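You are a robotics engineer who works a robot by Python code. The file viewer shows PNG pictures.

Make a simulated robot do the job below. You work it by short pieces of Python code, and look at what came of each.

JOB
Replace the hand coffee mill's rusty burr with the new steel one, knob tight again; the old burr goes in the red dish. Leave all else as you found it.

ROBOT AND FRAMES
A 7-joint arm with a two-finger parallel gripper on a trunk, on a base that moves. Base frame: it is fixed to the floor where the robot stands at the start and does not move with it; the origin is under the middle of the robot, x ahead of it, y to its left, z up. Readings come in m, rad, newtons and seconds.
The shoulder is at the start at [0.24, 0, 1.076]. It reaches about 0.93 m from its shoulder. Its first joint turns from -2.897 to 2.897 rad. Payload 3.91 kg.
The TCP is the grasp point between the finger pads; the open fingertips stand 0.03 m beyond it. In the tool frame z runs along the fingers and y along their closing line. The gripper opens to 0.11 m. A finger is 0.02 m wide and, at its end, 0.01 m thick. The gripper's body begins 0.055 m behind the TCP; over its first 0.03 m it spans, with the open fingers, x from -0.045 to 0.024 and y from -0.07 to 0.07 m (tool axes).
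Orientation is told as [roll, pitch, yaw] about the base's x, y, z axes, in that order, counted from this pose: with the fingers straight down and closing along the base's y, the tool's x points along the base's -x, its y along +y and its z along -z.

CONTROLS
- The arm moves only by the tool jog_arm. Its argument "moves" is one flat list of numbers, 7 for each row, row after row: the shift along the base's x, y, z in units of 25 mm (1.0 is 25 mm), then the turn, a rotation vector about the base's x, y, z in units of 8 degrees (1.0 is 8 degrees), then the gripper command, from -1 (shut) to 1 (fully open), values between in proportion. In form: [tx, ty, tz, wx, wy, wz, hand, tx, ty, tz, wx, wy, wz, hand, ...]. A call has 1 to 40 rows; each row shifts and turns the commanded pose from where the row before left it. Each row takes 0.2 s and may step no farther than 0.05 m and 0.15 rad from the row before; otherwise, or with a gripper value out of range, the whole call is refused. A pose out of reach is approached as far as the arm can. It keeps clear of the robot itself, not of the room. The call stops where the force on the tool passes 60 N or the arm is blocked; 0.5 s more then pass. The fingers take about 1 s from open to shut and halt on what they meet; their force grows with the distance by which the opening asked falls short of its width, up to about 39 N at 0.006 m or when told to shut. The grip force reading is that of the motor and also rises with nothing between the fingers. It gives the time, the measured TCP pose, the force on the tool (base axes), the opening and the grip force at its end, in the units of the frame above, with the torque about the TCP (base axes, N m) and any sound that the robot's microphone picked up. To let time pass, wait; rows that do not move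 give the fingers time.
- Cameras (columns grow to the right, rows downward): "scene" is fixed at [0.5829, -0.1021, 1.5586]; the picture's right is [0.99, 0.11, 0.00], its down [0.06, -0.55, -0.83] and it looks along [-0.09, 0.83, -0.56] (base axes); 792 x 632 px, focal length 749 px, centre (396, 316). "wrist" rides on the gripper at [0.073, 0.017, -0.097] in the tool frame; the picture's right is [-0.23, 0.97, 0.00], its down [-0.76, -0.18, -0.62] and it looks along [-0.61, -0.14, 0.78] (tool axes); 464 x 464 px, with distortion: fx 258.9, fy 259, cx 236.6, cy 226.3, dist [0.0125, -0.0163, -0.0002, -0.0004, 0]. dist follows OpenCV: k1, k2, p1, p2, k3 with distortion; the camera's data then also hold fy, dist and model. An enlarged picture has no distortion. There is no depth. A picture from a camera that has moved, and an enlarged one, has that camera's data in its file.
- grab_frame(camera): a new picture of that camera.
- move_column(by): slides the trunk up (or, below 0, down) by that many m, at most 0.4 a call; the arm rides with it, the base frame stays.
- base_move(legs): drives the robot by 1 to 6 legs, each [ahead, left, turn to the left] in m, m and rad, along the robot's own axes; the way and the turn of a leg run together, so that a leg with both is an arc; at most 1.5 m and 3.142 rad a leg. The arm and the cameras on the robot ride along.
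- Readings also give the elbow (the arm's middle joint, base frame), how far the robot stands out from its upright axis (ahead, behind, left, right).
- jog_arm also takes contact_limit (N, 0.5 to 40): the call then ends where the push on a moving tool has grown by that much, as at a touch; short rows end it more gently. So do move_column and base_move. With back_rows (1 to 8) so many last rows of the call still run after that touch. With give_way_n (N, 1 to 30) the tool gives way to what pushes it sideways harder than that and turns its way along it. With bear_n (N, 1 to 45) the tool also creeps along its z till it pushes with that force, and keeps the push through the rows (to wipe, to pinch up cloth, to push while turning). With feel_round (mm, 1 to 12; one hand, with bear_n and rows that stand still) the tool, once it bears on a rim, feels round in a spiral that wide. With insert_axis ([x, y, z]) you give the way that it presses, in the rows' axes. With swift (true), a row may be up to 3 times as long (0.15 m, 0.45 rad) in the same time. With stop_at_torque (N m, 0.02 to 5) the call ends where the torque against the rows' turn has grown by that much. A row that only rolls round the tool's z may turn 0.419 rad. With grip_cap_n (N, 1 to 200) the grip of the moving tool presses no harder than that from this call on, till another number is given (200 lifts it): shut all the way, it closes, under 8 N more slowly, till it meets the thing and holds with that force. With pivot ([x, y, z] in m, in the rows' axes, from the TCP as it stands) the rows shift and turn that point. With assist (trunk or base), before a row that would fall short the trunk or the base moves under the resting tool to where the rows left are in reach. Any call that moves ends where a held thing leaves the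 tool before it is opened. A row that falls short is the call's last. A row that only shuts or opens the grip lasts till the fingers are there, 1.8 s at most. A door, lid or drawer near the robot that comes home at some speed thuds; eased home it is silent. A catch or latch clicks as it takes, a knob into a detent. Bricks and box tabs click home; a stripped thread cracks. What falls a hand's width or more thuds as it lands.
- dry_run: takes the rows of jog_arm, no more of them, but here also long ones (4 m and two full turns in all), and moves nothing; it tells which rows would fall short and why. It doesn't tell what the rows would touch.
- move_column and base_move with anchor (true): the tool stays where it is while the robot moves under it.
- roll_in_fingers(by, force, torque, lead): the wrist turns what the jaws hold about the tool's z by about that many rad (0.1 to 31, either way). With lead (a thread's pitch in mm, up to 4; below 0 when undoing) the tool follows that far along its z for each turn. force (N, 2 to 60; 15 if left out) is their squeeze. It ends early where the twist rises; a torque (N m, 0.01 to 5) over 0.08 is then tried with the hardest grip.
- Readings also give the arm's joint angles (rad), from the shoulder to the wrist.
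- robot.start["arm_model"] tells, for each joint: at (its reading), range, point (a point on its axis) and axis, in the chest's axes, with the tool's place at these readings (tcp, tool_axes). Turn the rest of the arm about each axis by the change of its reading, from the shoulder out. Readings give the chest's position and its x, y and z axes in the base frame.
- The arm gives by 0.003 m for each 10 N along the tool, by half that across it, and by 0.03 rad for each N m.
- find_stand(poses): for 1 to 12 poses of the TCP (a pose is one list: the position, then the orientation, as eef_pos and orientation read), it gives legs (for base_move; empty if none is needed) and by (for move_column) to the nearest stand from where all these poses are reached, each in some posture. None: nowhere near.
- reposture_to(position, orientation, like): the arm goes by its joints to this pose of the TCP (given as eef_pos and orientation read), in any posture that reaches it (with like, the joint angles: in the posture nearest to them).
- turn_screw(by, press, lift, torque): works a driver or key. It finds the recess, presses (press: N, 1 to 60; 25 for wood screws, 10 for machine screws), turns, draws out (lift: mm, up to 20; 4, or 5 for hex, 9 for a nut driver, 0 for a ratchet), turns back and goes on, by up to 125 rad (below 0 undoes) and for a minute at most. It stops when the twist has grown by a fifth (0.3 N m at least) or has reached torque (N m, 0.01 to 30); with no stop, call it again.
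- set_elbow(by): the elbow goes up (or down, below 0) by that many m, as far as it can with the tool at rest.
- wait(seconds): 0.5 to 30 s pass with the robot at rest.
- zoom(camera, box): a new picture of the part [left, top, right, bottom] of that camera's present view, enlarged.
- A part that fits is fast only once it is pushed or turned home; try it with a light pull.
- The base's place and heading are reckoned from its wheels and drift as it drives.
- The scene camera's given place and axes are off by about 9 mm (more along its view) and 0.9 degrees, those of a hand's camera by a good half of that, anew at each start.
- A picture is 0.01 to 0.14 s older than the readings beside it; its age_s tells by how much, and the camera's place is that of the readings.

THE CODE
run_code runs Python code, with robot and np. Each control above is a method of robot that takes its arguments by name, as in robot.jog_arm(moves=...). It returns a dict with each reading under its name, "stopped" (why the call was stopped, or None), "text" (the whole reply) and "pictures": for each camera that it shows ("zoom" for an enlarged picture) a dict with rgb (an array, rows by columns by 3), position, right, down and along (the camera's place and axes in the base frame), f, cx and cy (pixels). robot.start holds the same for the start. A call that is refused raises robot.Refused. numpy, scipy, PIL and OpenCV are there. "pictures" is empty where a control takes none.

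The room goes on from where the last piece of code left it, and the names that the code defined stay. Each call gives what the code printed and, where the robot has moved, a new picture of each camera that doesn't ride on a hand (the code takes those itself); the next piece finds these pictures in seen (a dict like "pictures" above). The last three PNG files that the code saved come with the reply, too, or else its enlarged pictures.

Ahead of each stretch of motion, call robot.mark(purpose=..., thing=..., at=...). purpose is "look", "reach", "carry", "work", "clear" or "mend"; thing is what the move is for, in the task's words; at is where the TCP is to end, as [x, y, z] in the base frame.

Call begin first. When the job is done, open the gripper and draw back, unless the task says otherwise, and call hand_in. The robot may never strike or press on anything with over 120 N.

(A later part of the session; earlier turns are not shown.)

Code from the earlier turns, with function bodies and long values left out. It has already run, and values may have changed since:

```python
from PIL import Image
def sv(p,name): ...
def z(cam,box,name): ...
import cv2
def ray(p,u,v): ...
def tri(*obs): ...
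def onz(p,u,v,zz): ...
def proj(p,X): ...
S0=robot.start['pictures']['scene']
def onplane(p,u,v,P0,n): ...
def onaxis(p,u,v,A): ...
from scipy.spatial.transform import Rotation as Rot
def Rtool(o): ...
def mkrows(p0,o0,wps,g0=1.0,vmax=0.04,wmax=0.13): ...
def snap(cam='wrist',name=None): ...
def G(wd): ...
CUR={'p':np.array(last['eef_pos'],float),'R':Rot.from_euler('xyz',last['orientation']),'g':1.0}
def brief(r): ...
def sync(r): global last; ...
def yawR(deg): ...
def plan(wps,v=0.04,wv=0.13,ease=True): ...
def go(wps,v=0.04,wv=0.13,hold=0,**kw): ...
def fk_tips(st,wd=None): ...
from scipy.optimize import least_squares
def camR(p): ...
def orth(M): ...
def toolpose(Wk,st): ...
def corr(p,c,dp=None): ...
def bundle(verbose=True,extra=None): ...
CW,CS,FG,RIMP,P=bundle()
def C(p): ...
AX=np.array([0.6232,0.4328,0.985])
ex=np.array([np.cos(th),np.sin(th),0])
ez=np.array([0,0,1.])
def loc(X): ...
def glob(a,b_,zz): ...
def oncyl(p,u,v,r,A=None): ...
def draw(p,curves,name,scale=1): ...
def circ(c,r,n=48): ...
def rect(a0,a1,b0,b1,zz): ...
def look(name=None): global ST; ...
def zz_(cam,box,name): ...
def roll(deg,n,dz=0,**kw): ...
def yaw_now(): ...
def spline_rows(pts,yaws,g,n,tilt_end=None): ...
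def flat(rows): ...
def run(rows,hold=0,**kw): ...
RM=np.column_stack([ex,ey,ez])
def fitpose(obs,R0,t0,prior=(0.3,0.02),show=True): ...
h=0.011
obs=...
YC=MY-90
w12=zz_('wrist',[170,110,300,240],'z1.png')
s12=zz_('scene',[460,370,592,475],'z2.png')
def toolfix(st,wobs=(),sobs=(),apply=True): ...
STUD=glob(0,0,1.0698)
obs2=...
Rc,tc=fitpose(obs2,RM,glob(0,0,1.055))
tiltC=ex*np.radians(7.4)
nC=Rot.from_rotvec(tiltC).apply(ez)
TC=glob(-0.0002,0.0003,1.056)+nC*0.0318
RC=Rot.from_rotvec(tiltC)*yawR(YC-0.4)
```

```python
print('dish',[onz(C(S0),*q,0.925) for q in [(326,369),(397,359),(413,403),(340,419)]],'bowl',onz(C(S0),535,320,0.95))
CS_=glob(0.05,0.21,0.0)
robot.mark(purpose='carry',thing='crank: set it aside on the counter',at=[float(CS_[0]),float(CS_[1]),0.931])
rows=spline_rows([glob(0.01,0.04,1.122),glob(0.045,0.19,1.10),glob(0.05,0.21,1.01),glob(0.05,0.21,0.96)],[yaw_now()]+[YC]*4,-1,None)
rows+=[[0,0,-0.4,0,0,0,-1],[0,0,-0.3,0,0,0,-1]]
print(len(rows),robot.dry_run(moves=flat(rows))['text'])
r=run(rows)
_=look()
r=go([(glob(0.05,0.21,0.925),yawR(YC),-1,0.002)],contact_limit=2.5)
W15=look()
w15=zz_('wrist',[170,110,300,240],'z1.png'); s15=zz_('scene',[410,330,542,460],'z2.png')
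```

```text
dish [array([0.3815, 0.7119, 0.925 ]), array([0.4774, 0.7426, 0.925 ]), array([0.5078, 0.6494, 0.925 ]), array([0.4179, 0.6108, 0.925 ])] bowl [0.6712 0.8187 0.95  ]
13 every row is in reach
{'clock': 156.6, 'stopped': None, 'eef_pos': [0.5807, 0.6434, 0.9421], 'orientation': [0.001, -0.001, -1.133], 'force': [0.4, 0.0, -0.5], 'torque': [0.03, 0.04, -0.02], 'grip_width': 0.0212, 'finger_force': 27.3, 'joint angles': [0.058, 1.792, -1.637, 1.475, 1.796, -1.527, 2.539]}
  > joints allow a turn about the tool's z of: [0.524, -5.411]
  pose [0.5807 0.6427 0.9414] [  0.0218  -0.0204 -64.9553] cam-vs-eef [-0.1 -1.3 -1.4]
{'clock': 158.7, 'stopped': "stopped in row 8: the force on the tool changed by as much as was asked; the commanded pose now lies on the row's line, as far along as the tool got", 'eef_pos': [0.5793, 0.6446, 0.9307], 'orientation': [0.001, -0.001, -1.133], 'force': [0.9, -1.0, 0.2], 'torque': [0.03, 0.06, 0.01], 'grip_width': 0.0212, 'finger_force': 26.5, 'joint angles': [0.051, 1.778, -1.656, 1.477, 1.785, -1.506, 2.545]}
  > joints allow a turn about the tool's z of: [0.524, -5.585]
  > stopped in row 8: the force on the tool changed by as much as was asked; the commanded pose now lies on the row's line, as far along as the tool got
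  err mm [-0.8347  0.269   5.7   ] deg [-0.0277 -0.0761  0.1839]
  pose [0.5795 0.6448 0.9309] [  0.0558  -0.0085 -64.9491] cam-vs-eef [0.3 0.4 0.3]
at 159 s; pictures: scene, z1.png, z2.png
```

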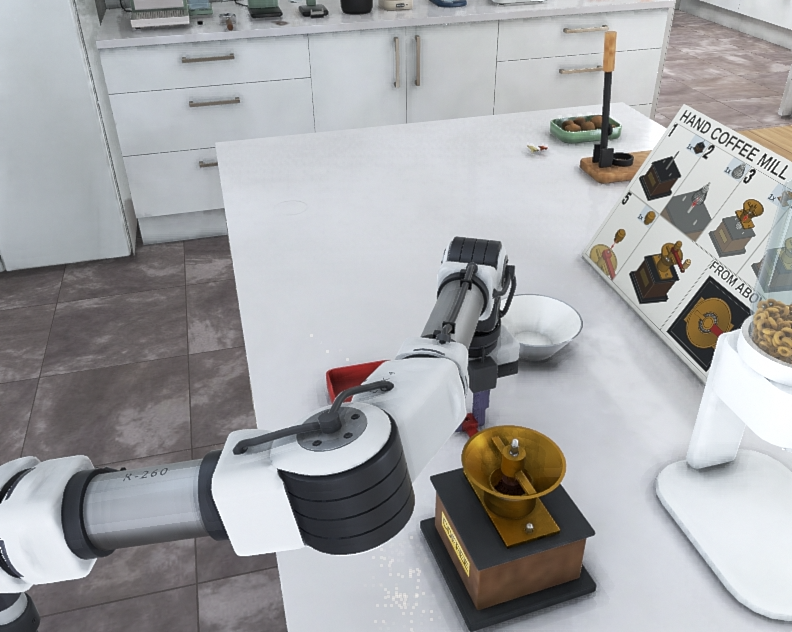

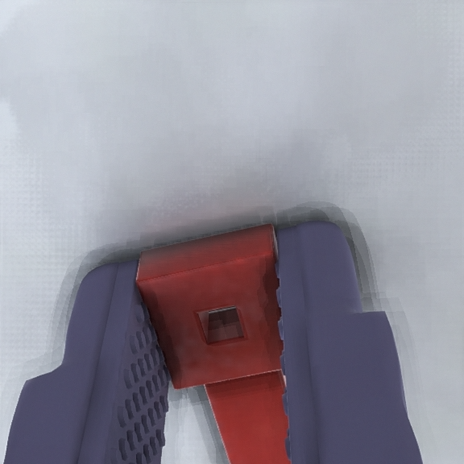

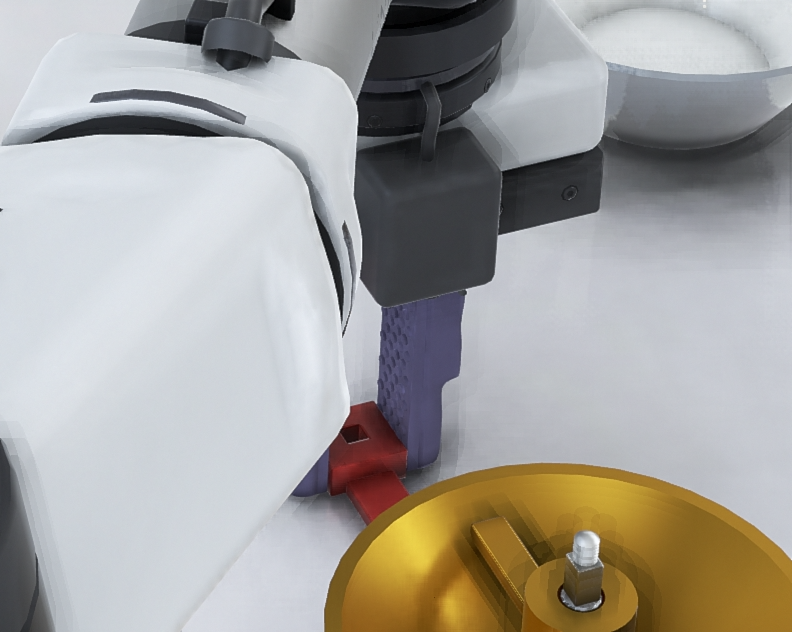

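```python
CRANK_SET=np.array([0.5798,0.6446,0.9309])
robot.mark(purpose='clear',thing='crank',at=[0.5798,0.6446,0.98])
r=go([(CUR['p'],None,G(0.034))],hold=1)
W16=look(); w16=zz_('wrist',[170,110,300,240],'z3.png')
TH=glob(0,0,1.0655)
robot.mark(purpose='reach',thing='hopper',at=[float(x) for x in TH])
p=CUR['p']
rows=spline_rows([(p[0],p[1],0.985),glob(0.04,0.17,1.09),glob(0.005,0.03,1.125),glob(0,0,1.108)],[yaw_now()]+[YC]*4,G(0.034),None)
print(len(rows),robot.dry_run(moves=flat(rows))['text'])
r=run(rows,hold=1)
W17=look()
w17=zz_('wrist',[170,110,300,240],'z1.png'); s17=zz_('scene',[460,390,592,495],'z2.png')
```

```text
{'clock': 159.6, 'stopped': None, 'eef_pos': [0.5793, 0.6445, 0.9307], 'orientation': [-0.001, -0.001, -1.133], 'force': [-0.7, -0.4, 0.6], 'torque': [0.02, 0.02, 0.05], 'grip_width': 0.0341, 'finger_force': 0.1, 'joint angles': [0.051, 1.778, -1.656, 1.477, 1.785, -1.506, 2.545]}
  > mean force: [-0.17, -0.13, 0.17]
  > joints allow a turn about the tool's z of: [0.524, -5.585]
  err mm [-0.1631 -0.3198 -0.1665] deg [-0.0921  0.0817  0.0329]
  pose [0.5795 0.6448 0.9308] [ -0.0037  -0.011  -64.9499] cam-vs-eef [0.4 0.5 0.2]
11 every row is in reach
{'clock': 162.4, 'stopped': None, 'eef_pos': [0.6229, 0.4342, 1.1083], 'orientation': [0.002, -0.001, -1.139], 'force': [0.1, -0.6, 0.7], 'torque': [-0.01, 0.0, -0.02], 'grip_width': 0.0341, 'finger_force': 0.1, 'joint angles': [0.536, 1.95, -1.344, 1.546, 1.953, -1.789, 2.239]}
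  > joints allow a turn about the tool's z of: [0.873, -5.236]
  pose [0.6238 0.4338 1.1077] [  0.0938  -0.0067 -65.3426] cam-vs-eef [ 1.9 -0.8 -1.2]
at 162 s; pictures: scene, z3.png, z1.png, z2.png
```

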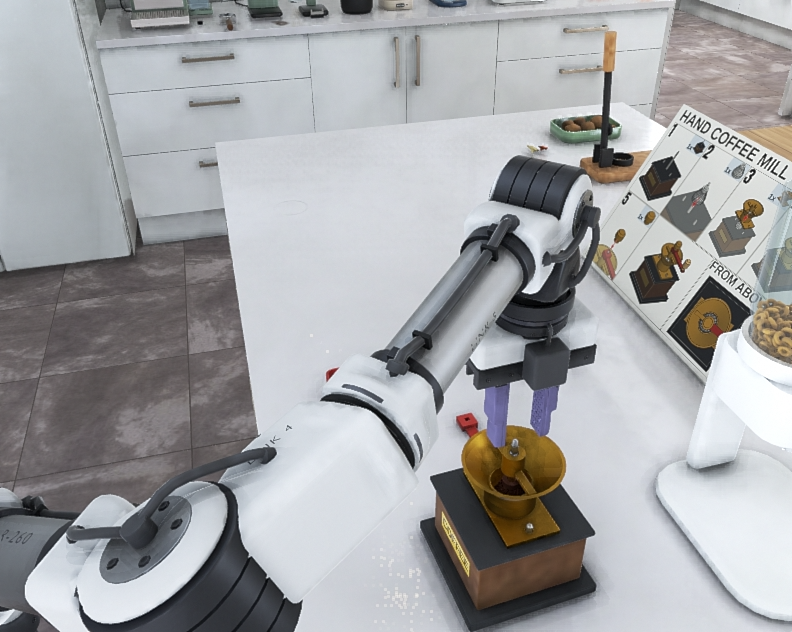

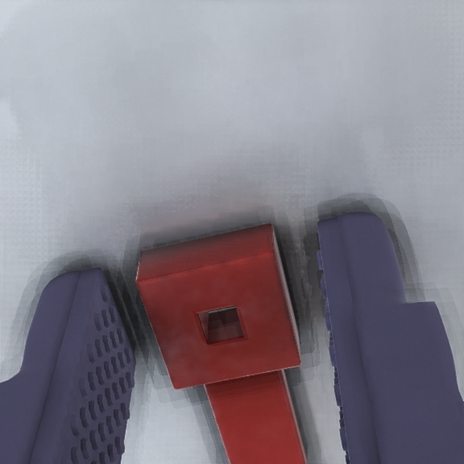

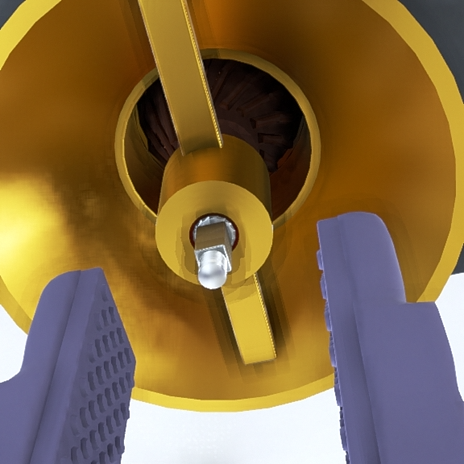

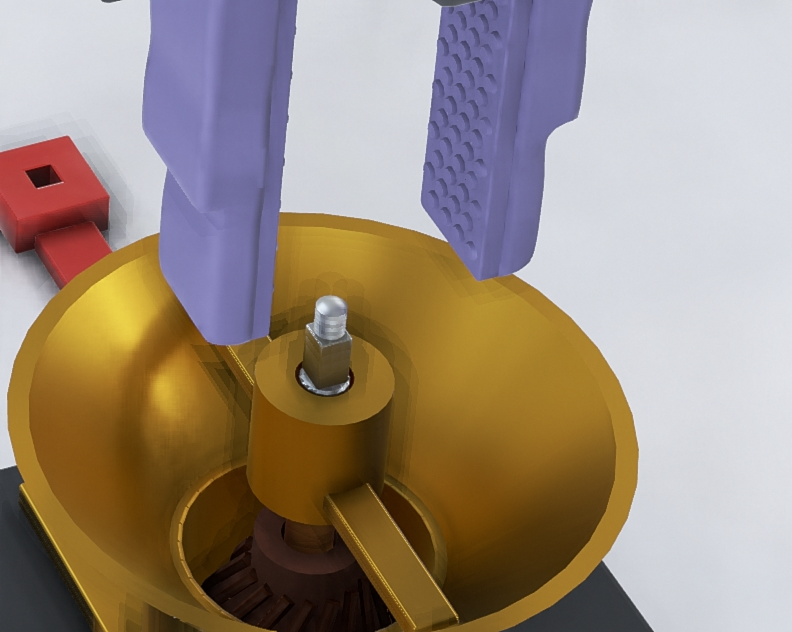

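```python
HT=onaxis(C(s17),324,375,AX)[0]; print('hub top',loc(HT))
toolfix(ST,[(w17,STUD,212,271),(w17,HT,214,232)],[(s17,1,1,421,203),(s17,-1,1,478,280)])
r=go([(glob(0,0,1.08),yawR(YC),G(0.031),0.015),(TH,yawR(YC),G(0.031),0.008)],hold=1)
W18=look()
w18=zz_('wrist',[170,110,300,240],'z1.png'); s18=zz_('scene',[460,410,592,515],'z2.png')
```

```text
hub top [-0.      0.      1.0546]
  fix mm [ 1.07 -0.72 -0.11] deg [-0. -0. -0.] res [ 0.2  0.8 -0.1 -0.7 -0.3 -0.5 -0.   0.2] -> loc [ 0.0017 -0.0005  1.1076]
{'clock': 163.5, 'stopped': None, 'eef_pos': [0.6222, 0.4341, 1.0659], 'orientation': [0.001, -0.001, -1.132], 'force': [-0.2, -0.1, -0.5], 'torque': [0.01, -0.02, 0.02], 'grip_width': 0.0315, 'finger_force': 0.0, 'joint angles': [0.557, 1.904, -1.388, 1.625, 1.918, -1.723, 2.26]}
  > joints allow a turn about the tool's z of: [0.873, -5.236]
  err mm [-1.   1.3  0.4] deg [-0.0277 -0.0762  0.2412]
  pose [0.6225 0.4337 1.0661] [  0.077   -0.0339 -64.8783] cam-vs-eef [ 0.6 -0.9  0.4]
at 164 s; pictures: scene, z1.png, z2.png
```

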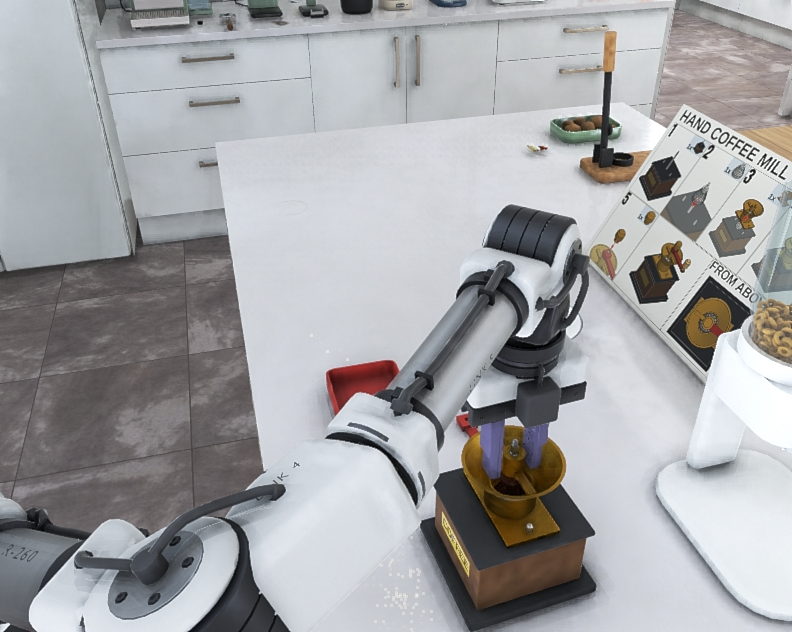

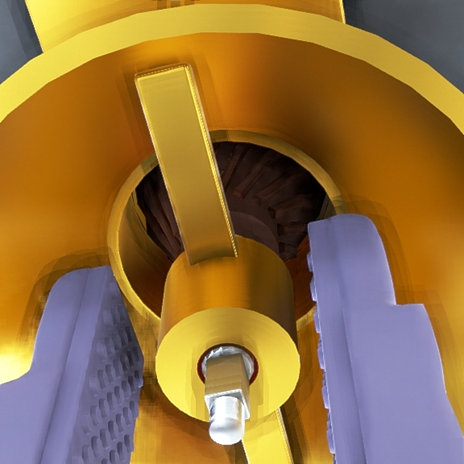

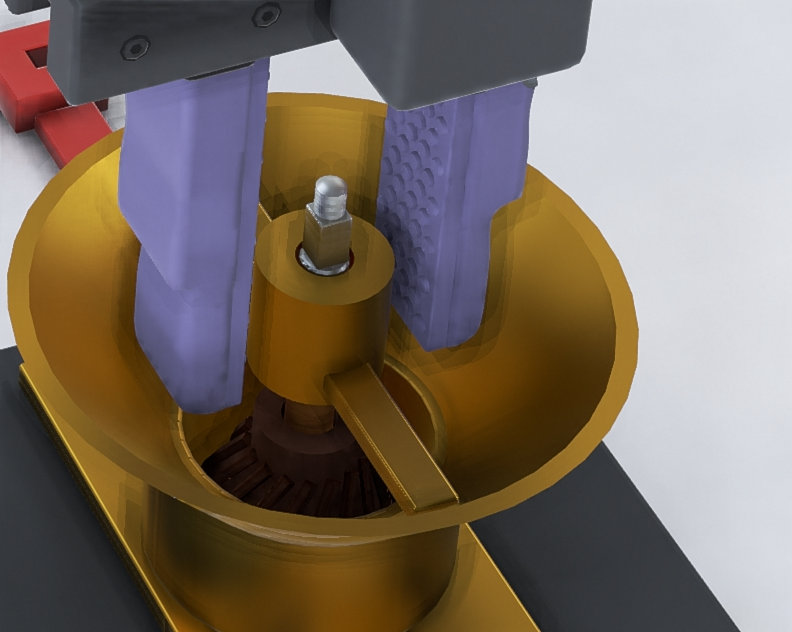

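```python
toolfix(ST,[(w18,STUD,227,431),(w18,HT,228,364)],[(s18,-1,1,428,351)])
r=go([(TH,yawR(YC),-1)],hold=3,grip_cap_n=200)
W19=look(); w19=zz_('wrist',[170,110,300,240],'z1.png'); W19full=W19
print(robot.dry_run(moves=flat(plan([(glob(0,0,1.166),yawR(YC),-1,0.01)])[0]))['text'])
```

```text
fix mm [-0.72 -0.07 -0.1 ] deg [-0.01 -0.    0.  ] res [-0.  -1.2 -0.2  1.3  0.   0.1] -> loc [-0.0009  0.0013  1.066 ]
{'clock': 164.4, 'stopped': None, 'eef_pos': [0.6225, 0.4336, 1.0652], 'orientation': [0.0, 0.002, -1.142], 'force': [0.7, -0.4, -0.7], 'torque': [-0.03, 0.05, -0.01], 'grip_width': 0.0219, 'finger_force': 39.1, 'joint angles': [0.559, 1.902, -1.389, 1.625, 1.916, -1.723, 2.267]}
  > mean force: [0.12, 0.13, 0.02]
  > joints allow a turn about the tool's z of: [0.873, -5.236]
  err mm [-0.7  0.8 -0.3] deg [ 0.1041  0.0479 -0.3318]
  pose [0.6227 0.4336 1.0649] [  0.0429   0.1278 -65.4445] cam-vs-eef [ 0.5 -0.  -0.5]
every row is in reach
at 164 s; pictures: scene, z1.png
```

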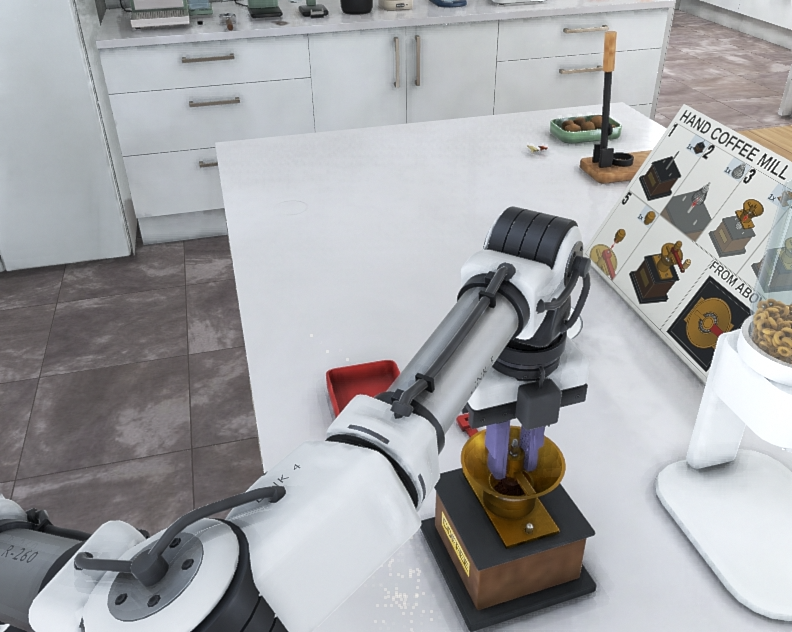

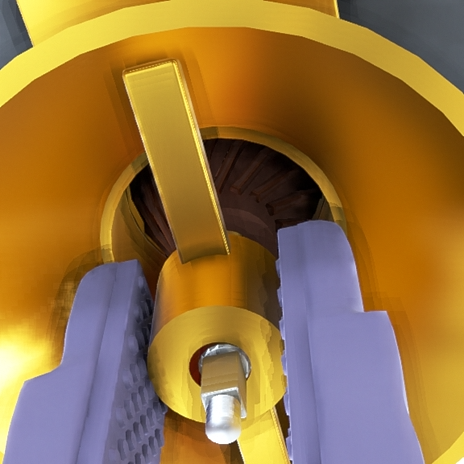

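```python
HS=glob(-0.15,-0.03,0)
robot.mark(purpose='carry',thing='hopper: set it aside on the counter',at=[float(HS[0]),float(HS[1]),0.979])
w19b=zz_('wrist',[100,30,380,310],'z3.png')
p=CUR['p']+ex*0.0005
r=go([((p[0],p[1],1.069),CUR['R'],-1,0.002),((p[0],p[1],1.10),CUR['R'],-1,0.005)],contact_limit=9)
W20=look(); w20=zz_('wrist',[170,110,300,240],'z1.png'); s20=zz_('scene',[440,380,610,570],'z2.png')
```

```text
{'clock': 166.8, 'stopped': None, 'eef_pos': [0.6226, 0.4324, 1.1016], 'orientation': [0.002, 0.002, -1.142], 'force': [0.0, 0.1, -2.4], 'torque': [0.0, 0.01, 0.0], 'grip_width': 0.0214, 'finger_force': 38.7, 'joint angles': [0.546, 1.953, -1.354, 1.564, 1.96, -1.772, 2.243]}
  > joints allow a turn about the tool's z of: [0.873, -5.236]
  err mm [-0.6018 -1.4049  1.6   ] deg [ 0.0178 -0.0707  0.0126]
  pose [0.6233 0.4321 1.1015] [  0.0542   0.0841 -65.4415] cam-vs-eef [ 1.4 -0.6 -0.3]
at 167 s; pictures: scene, z3.png, z1.png, z2.png
```

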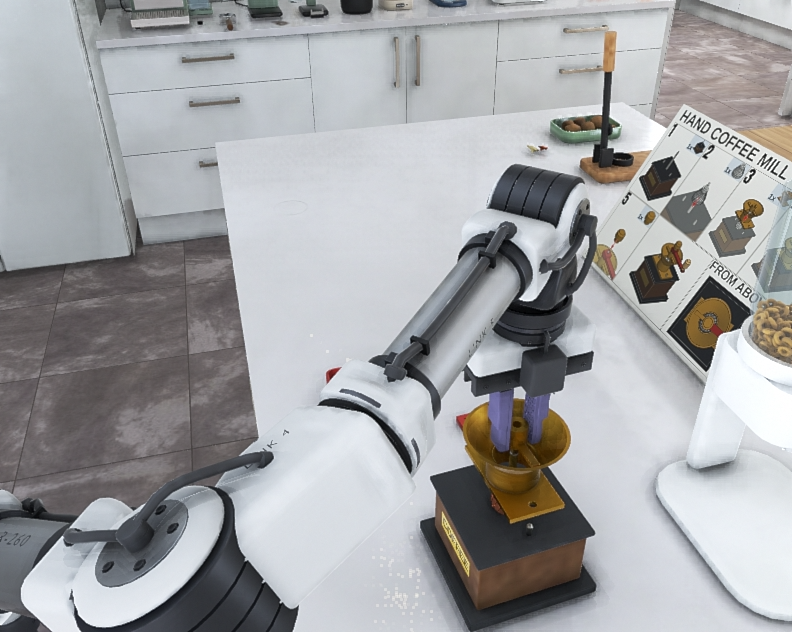

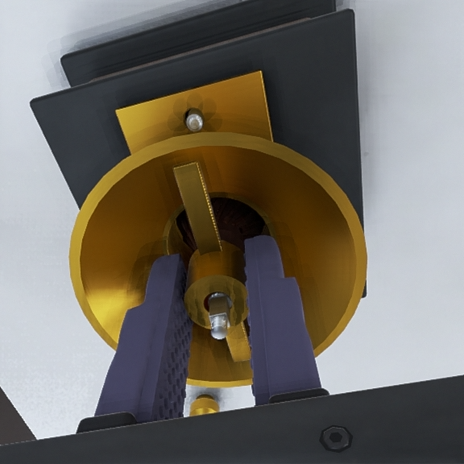

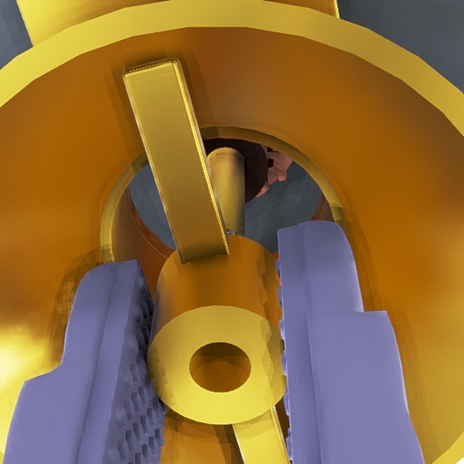

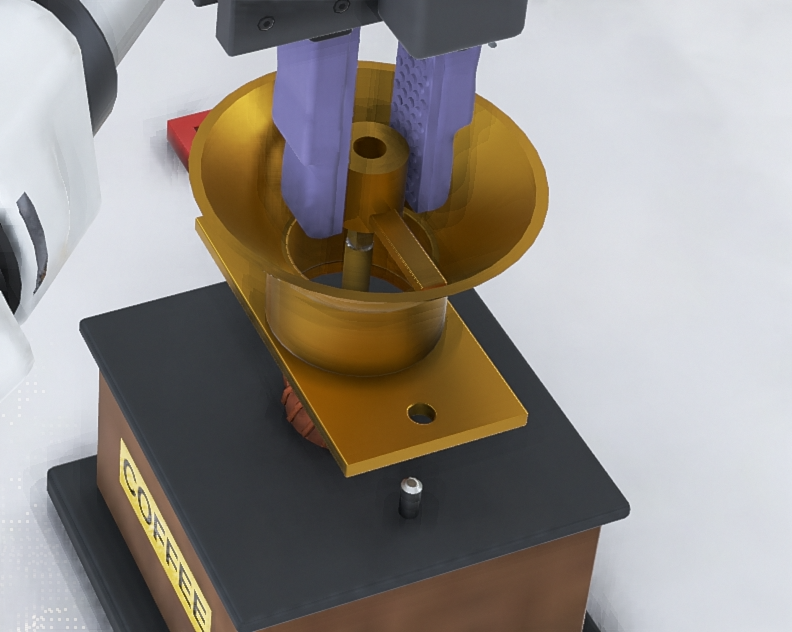

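```python
p=CUR['p']
rows=spline_rows([(p[0],p[1],1.125),(p[0],p[1],1.164),glob(-0.06,-0.012,1.168),glob(-0.142,-0.028,1.12),glob(-0.15,-0.03,1.04),glob(-0.15,-0.03,1.005)],[yaw_now()]*7,-1,17)
rows+=[[0,0,-0.4,0,0,0,-1],[0,0,-0.25,0,0,0,-1]]
print(len(rows),robot.dry_run(moves=flat(rows))['text'])
print(np.array([loc(q) for q in p+np.cumsum(np.array(rows)[:,:3]*0.025,axis=0)]))
```

```text
19 every row is in reach
[[-0.0002 -0.0007  1.1212]
 [-0.0002 -0.0007  1.1443]
 [-0.0002 -0.0007  1.1631]
 [-0.0079 -0.0021  1.1659]
 [-0.0302 -0.0063  1.1673]
 [-0.0548 -0.011   1.168 ]
 [-0.0743 -0.0147  1.1663]
 [-0.0954 -0.0188  1.1594]
 [-0.1156 -0.0227  1.1486]
 [-0.132  -0.0259  1.1356]
 [-0.1414 -0.0279  1.122 ]
 [-0.1447 -0.0287  1.1067]
 [-0.1473 -0.0293  1.0872]
 [-0.1492 -0.0298  1.0657]
 [-0.15   -0.03    1.0445]
 [-0.15   -0.03    1.0247]
 [-0.15   -0.03    1.005 ]
 [-0.15   -0.03    0.995 ]
 [-0.15   -0.03    0.9888]]
at 167 s; pictures: scene
```

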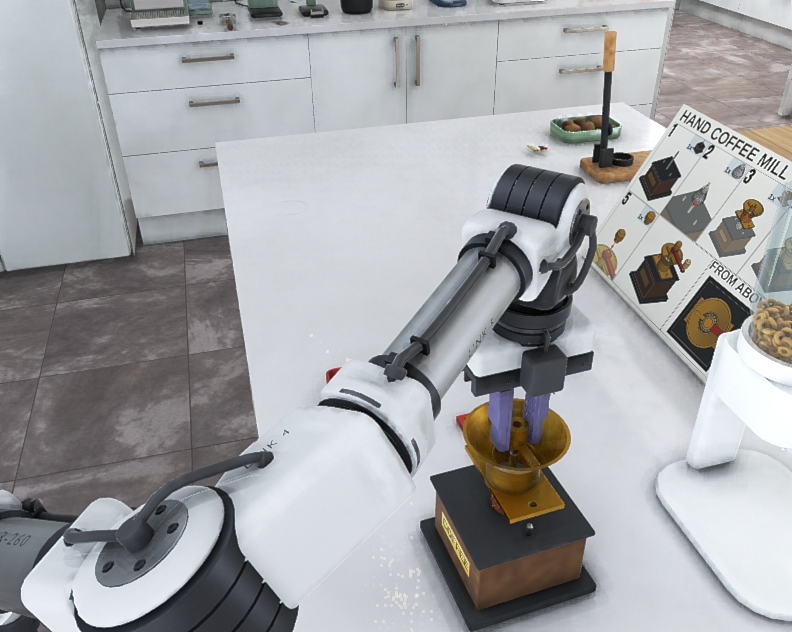

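```python
r=run(rows)
_=look()
r=go([(glob(-0.15,-0.03,0.972),CUR['R'],-1,0.002)],contact_limit=3.5)
W21=look(); w21=zz_('wrist',[170,110,300,240],'z1.png'); s21=zz_('scene',[440,410,610,570],'z2.png')
```

```text
{'clock': 171.0, 'stopped': None, 'eef_pos': [0.4997, 0.3424, 0.9872], 'orientation': [-0.002, -0.005, -1.141], 'force': [0.0, 0.6, -3.1], 'torque': [0.0, -0.02, 0.02], 'grip_width': 0.0214, 'finger_force': 39.0, 'joint angles': [0.965, 1.787, -1.344, 2.204, 1.876, -1.627, 2.416]}
  > joints allow a turn about the tool's z of: [0.698, -5.411]
  pose [0.4997 0.3415 0.9872] [ -0.1139  -0.3328 -65.4045] cam-vs-eef [ 0.1 -1.9  0. ]
{'clock': 173.1, 'stopped': "stopped in row 8: the force on the tool changed by as much as was asked; the commanded pose now lies on the row's line, as far along as the tool got", 'eef_pos': [0.5001, 0.3429, 0.9782], 'orientation': [-0.001, -0.006, -1.141], 'force': [0.8, 0.6, -2.7], 'torque': [0.06, -0.02, -0.01], 'grip_width': 0.0214, 'finger_force': 39.1, 'joint angles': [0.965, 1.782, -1.37, 2.215, 1.857, -1.606, 2.419]}
  > joints allow a turn about the tool's z of: [0.698, -5.411]
  > stopped in row 8: the force on the tool changed by as much as was asked; the commanded pose now lies on the row's line, as far along as the tool got
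  err mm [0.3255 0.4667 6.2   ] deg [ 0.0136 -0.056   0.0303]
  pose [0.5001 0.3428 0.9783] [ -0.0762  -0.3562 -65.4149] cam-vs-eef [-0.  -0.2  0.2]
at 173 s; pictures: scene, z1.png, z2.png
```

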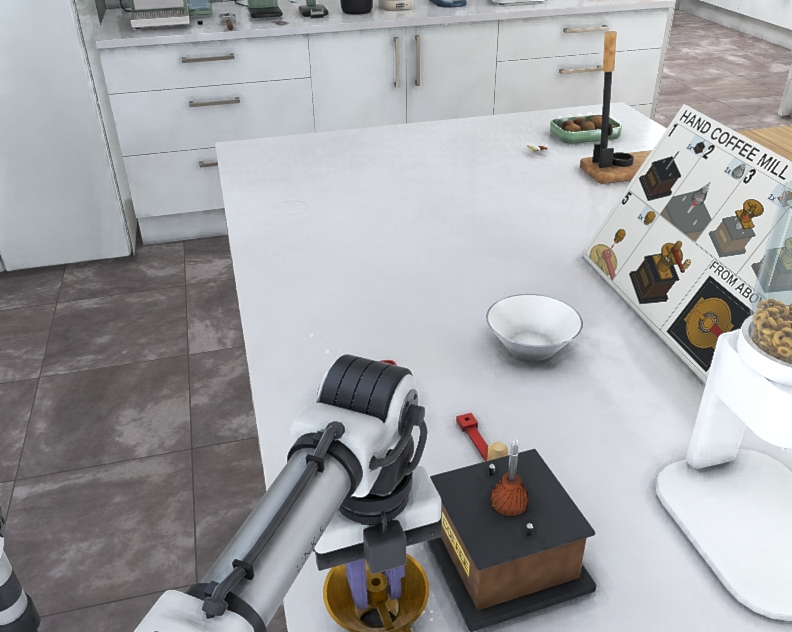

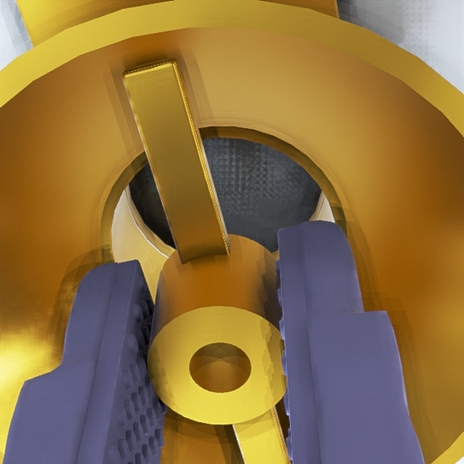

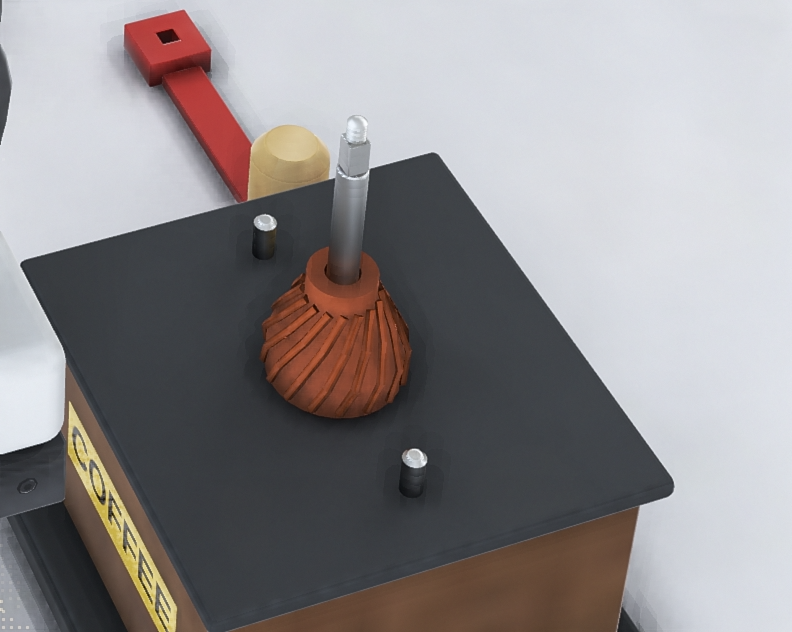

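```python
HOP_SET=CUR['p'].copy(); HOP_R=CUR['R']
s21b=zz_('scene',[470,435,560,540],'z1.png')
print('burr top',onaxis(C(s21),343,270,AX),'neck dia',(380-306)*onaxis(C(s21),343,270,AX)[1],'hole',(362-324)*0.00027)
print('neck bottom',oncyl(C(s21),341,315,0.0095),'base front',oncyl(C(s21),337,418,0.0185),'max dia',(412-261)*onaxis(C(s21),337,355,AX)[1],onaxis(C(s21),337,355,AX)[0])
print('pins',[loc(onz(C(s21),*q,0.9975)) for q in [(265,222),(414,457)]],[loc(onz(C(s21),*q,0.985)) for q in [(264,251),(412,489)]])
print('corners',[loc(onz(C(s21),*q,0.985)) for q in [(21,263),(436,152),(675,486)]])
print('stud',loc(onaxis(C(s21),358,123,AX)[0]))
```

```text
burr top (array([0.6232, 0.4328, 1.0198]), np.float64(0.00025628324817540714)) neck dia 0.01896496036498013 hole 0.01026
neck bottom [0.6229 0.4233 1.014 ] base front [0.6234 0.4143 0.9872] max dia 0.03980795555778641 [0.6237 0.4328 0.9897]
pins [array([-0.0004,  0.0415,  0.9975]), array([-0.0003, -0.0421,  0.9975])] [array([0.0007, 0.043 , 0.985 ]), array([ 0.0006, -0.0415,  0.985 ])]
corners [array([-0.0615,  0.0611,  0.985 ]), array([0.0611, 0.0609, 0.985 ]), array([ 0.0609, -0.0623,  0.985 ])]
stud [ 0.0002 -0.0001  1.0691]
at 173 s; pictures: z1.png
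```

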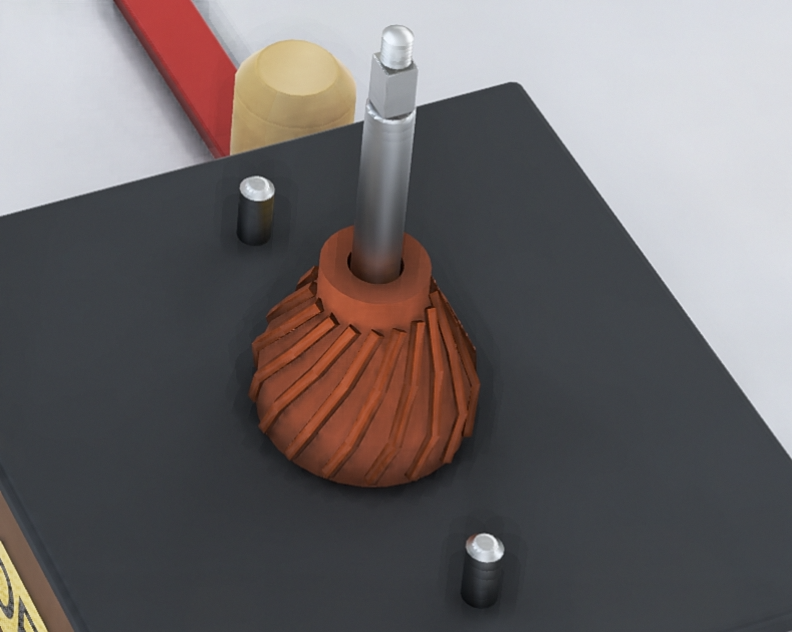

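```python
robot.mark(purpose='clear',thing='hopper',at=[float(HOP_SET[0]),float(HOP_SET[1]),1.03])
r=go([(CUR['p'],None,G(0.031))],hold=1)
W22=look(); w22=zz_('wrist',[170,110,300,240],'z3.png'); s22=zz_('scene',[310,527,442,632],'s22.png')
TB=glob(0,0,1.0448)
robot.mark(purpose='reach',thing='rusty burr',at=[float(x) for x in TB])
p=CUR['p']
rows=spline_rows([(p[0],p[1],1.02),glob(-0.11,-0.022,1.09),glob(-0.03,-0.005,1.118),glob(0,0,1.112),glob(0,0,1.07)],[yaw_now()]+[YC]*5,G(0.031),13)
print(np.array([loc(q) for q in p+np.cumsum(np.array(rows)[:,:3]*0.025,axis=0)]))
print(len(rows),robot.dry_run(moves=flat(rows))['text'])
```

```text
{'clock': 173.9, 'stopped': None, 'eef_pos': [0.5001, 0.3429, 0.9782], 'orientation': [-0.001, -0.006, -1.141], 'force': [-0.6, -0.1, -0.6], 'torque': [-0.02, 0.04, 0.0], 'grip_width': 0.0304, 'finger_force': 0.1, 'joint angles': [0.965, 1.782, -1.37, 2.215, 1.855, -1.606, 2.419]}
  > mean force: [-0.25, -0.09, -1.25]
  > joints allow a turn about the tool's z of: [0.698, -5.411]
  err mm [ 0.0106  0.1135 -0.1   ] deg [ 0.0191 -0.012   0.0405]
  pose [0.5001 0.3428 0.9783] [ -0.075   -0.3499 -65.4137] cam-vs-eef [-0.  -0.2  0.2]
[[-0.1496 -0.0298  1.0006]
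 [-0.1495 -0.0298  1.0216]
 [-0.1446 -0.0288  1.0429]
 [-0.1335 -0.0267  1.064 ]
 [-0.1193 -0.0239  1.0817]
 [-0.1048 -0.0209  1.0936]
 [-0.0867 -0.017   1.1035]
 [-0.0655 -0.0123  1.1118]
 [-0.0435 -0.0076  1.117 ]
 [-0.0209 -0.0034  1.1175]
 [-0.0001 -0.      1.1124]
 [ 0.      0.      1.0978]
 [ 0.      0.      1.07  ]]
13 every row is in reach
at 174 s; pictures: scene, z3.png, s22.png
```

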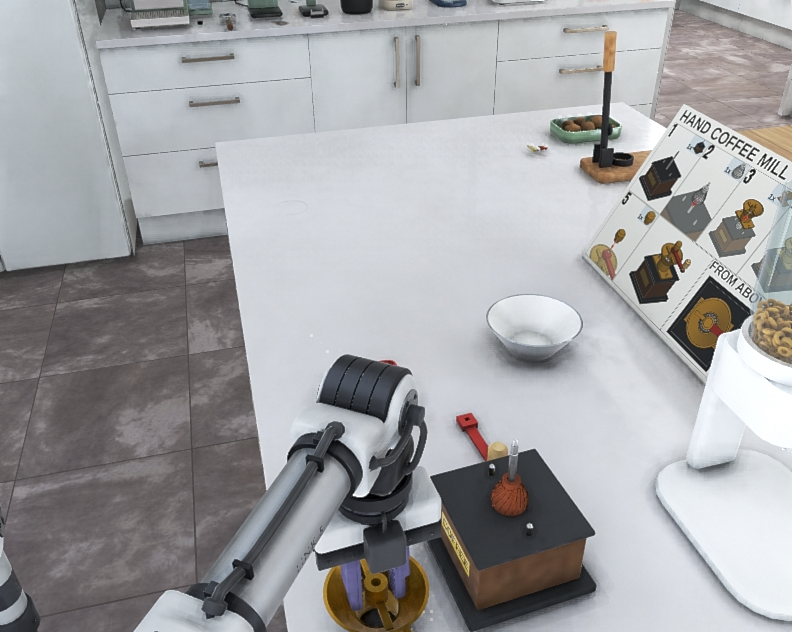

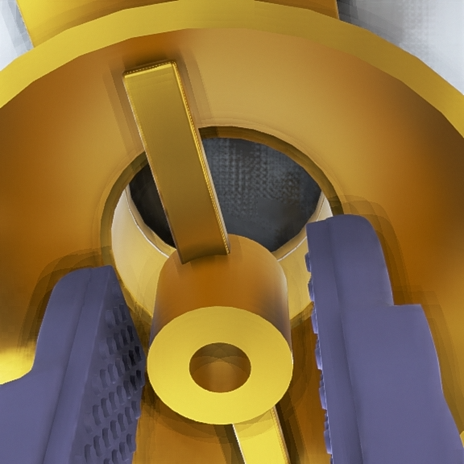

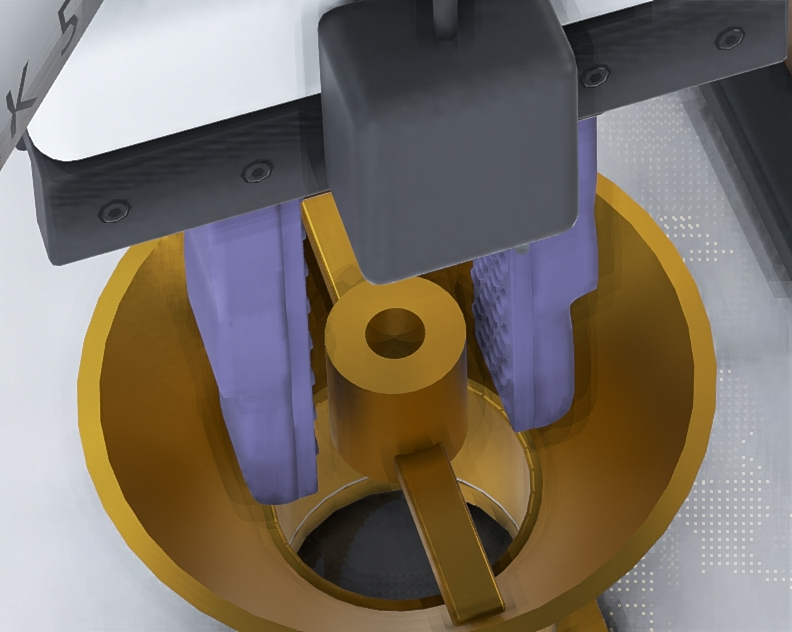

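```python
r=run(rows[:-1]+[[0,0,x,0,0,0,G(0.031)] for x in (-0.7,-0.6,-0.4)],hold=1)
W23=look(); w23=zz_('wrist',[170,130,300,260],'z1.png'); s23=zz_('scene',[450,430,582,535],'z2.png')
```

```text
{'clock': 177.4, 'stopped': None, 'eef_pos': [0.6233, 0.4349, 1.0549], 'orientation': [-0.003, 0.004, -1.134], 'force': [0.1, 0.0, -0.3], 'torque': [0.01, 0.01, 0.0], 'grip_width': 0.0304, 'finger_force': 0.0, 'joint angles': [0.56, 1.89, -1.401, 1.635, 1.908, -1.71, 2.26]}
  > joints allow a turn about the tool's z of: [0.873, -5.236]
  pose [0.6238 0.4341 1.0545] [ -0.1282   0.2259 -64.9194] cam-vs-eef [ 1.  -1.5 -0.8]
at 177 s; pictures: scene, z1.png, z2.png
```

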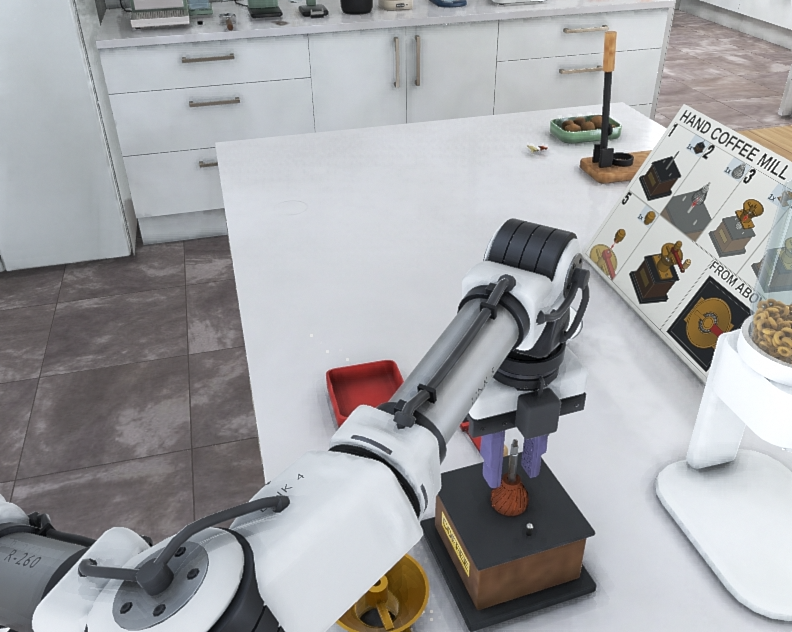

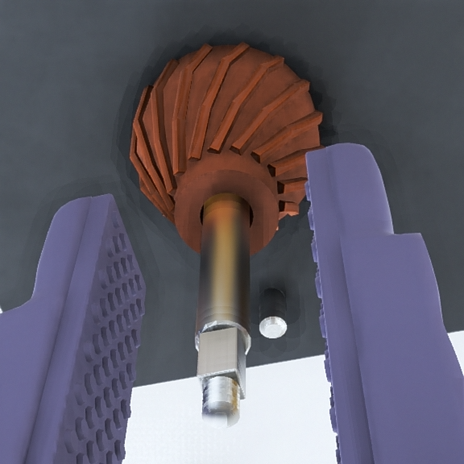

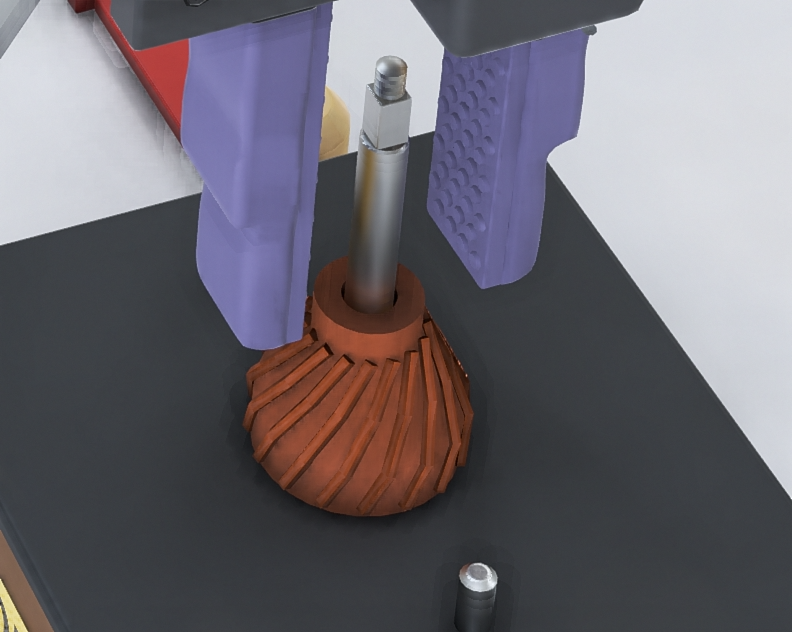

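```python
BT=glob(0,0,1.0198)
toolfix(ST,[(w23,BT,227,212),(w23,glob(-0.0003,-0.0418,0.9975),272,327),(w23,STUD,220,412)],[(s23,1,1,427,209),(s23,-1,1,481,289)])
r=go([(TB,yawR(YC),G(0.027),0.006)])
r=go([(CUR['p'],None,-1)],hold=3,grip_cap_n=30)
W24=look(); w24=zz_('wrist',[170,130,300,260],'z1.png'); s24=zz_('scene',[450,430,582,535],'z2.png')
```

```text
fix mm [-1.26 -1.24 -0.5 ] deg [ 0.01  0.04 -0.  ] res [-0.2  1.  -0.2 -1.   0.5  0.1  0.4 -0.4  0.8 -0.1] -> loc [-0.0006  0.0003  1.054 ]
{'clock': 178.3, 'stopped': None, 'eef_pos': [0.6232, 0.433, 1.0465], 'orientation': [-0.003, 0.004, -1.134], 'force': [0.5, 0.1, -0.6], 'torque': [0.0, 0.0, -0.01], 'grip_width': 0.0265, 'finger_force': 0.1, 'joint angles': [0.56, 1.878, -1.41, 1.642, 1.895, -1.702, 2.264]}
  > joints allow a turn about the tool's z of: [0.873, -5.236]
  err mm [0.  0.2 1.7] deg [0.1352 0.2526 0.1269]
{'clock': 179.7, 'stopped': None, 'eef_pos': [0.6229, 0.4335, 1.0501], 'orientation': [-0.001, -0.003, -1.14], 'force': [-1.2, 0.7, 10.0], 'torque': [-0.14, 0.26, 0.04], 'grip_width': 0.0077, 'finger_force': 31.2, 'joint angles': [0.557, 1.885, -1.407, 1.637, 1.897, -1.707, 2.271]}
  > mean force: [-0.88, -0.32, 5.97]
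  > joints allow a turn about the tool's z of: [0.873, -5.236]
  err mm [-0.3  0.5  3.6] deg [-0.3158 -0.2726 -0.3438]
  pose [0.6234 0.4336 1.0502] [ -0.0088  -0.0903 -65.3307] cam-vs-eef [1.  0.2 0.2]
at 180 s; pictures: scene, z1.png, z2.png
```

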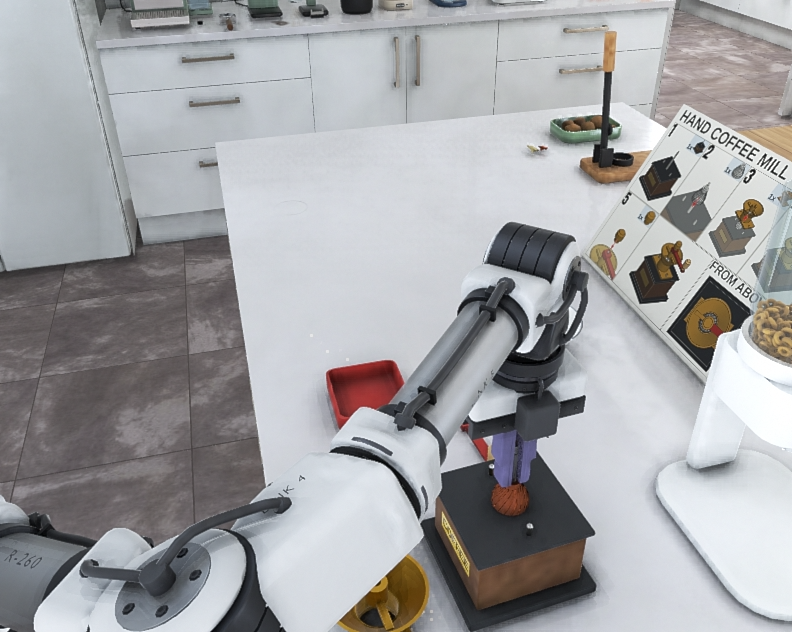

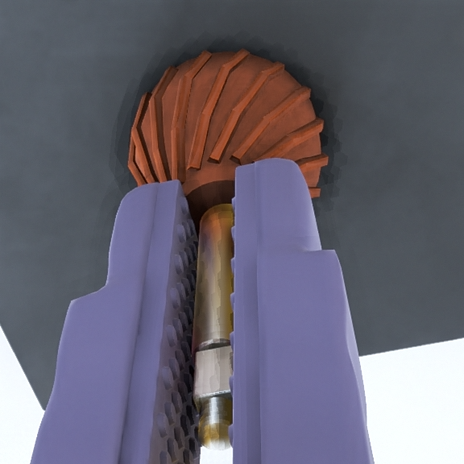

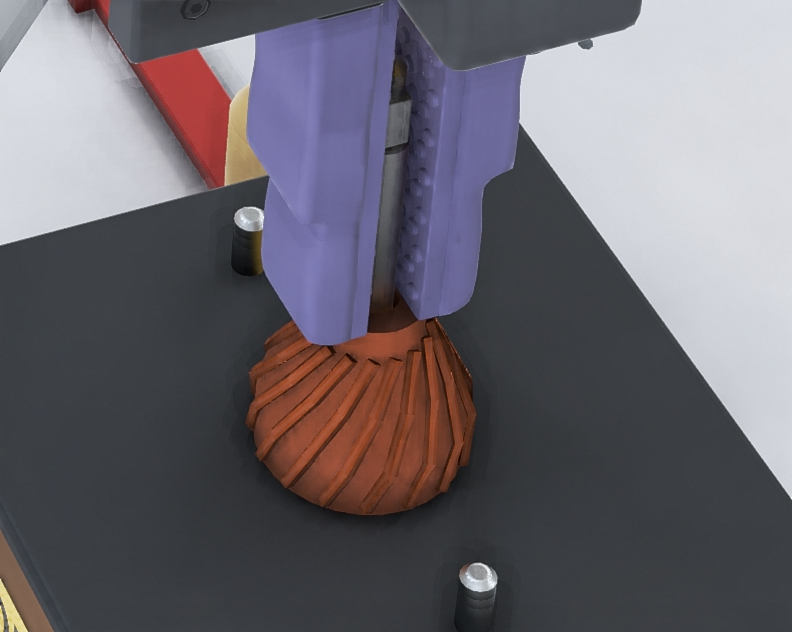

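```python
robot.mark(purpose='mend',thing='rusty burr: grip it anew on its wide base',at=[0.6232,0.4328,1.0178])
r=robot.jog_arm(moves=[0,0,0,0,0,0,G(0.05)]*2); CUR['g']=G(0.05); sync(r); brief(r)
W25=look(); w25=zz_('wrist',[195,135,280,220],'z1.png'); s25=zz_('scene',[450,430,582,535],'z2.png')
Image.fromarray(cv2.resize(w25['rgb'],None,fx=2,fy=2,interpolation=cv2.INTER_CUBIC)).save('z1.png')
Image.fromarray(cv2.resize(s25['rgb'][230:540,210:520],None,fx=3,fy=3,interpolation=cv2.INTER_CUBIC)).save('z3.png')
```

```text
{'clock': 181.8, 'stopped': None, 'eef_pos': [0.623, 0.4335, 1.0503], 'orientation': [-0.001, -0.003, -1.14], 'force': [0.3, 0.3, -1.1], 'torque': [0.0, -0.02, 0.02], 'grip_width': 0.05, 'finger_force': 0.0, 'joint angles': [0.559, 1.885, -1.403, 1.639, 1.899, -1.709, 2.272]}
  > mean force: [0.24, 0.17, -0.23]
  > joints allow a turn about the tool's z of: [0.873, -5.236]
  pose [0.6235 0.4336 1.0504] [ -0.0425  -0.0973 -65.3374] cam-vs-eef [1.  0.2 0.1]
at 182 s; pictures: scene, z2.png, z1.png, z3.png
```

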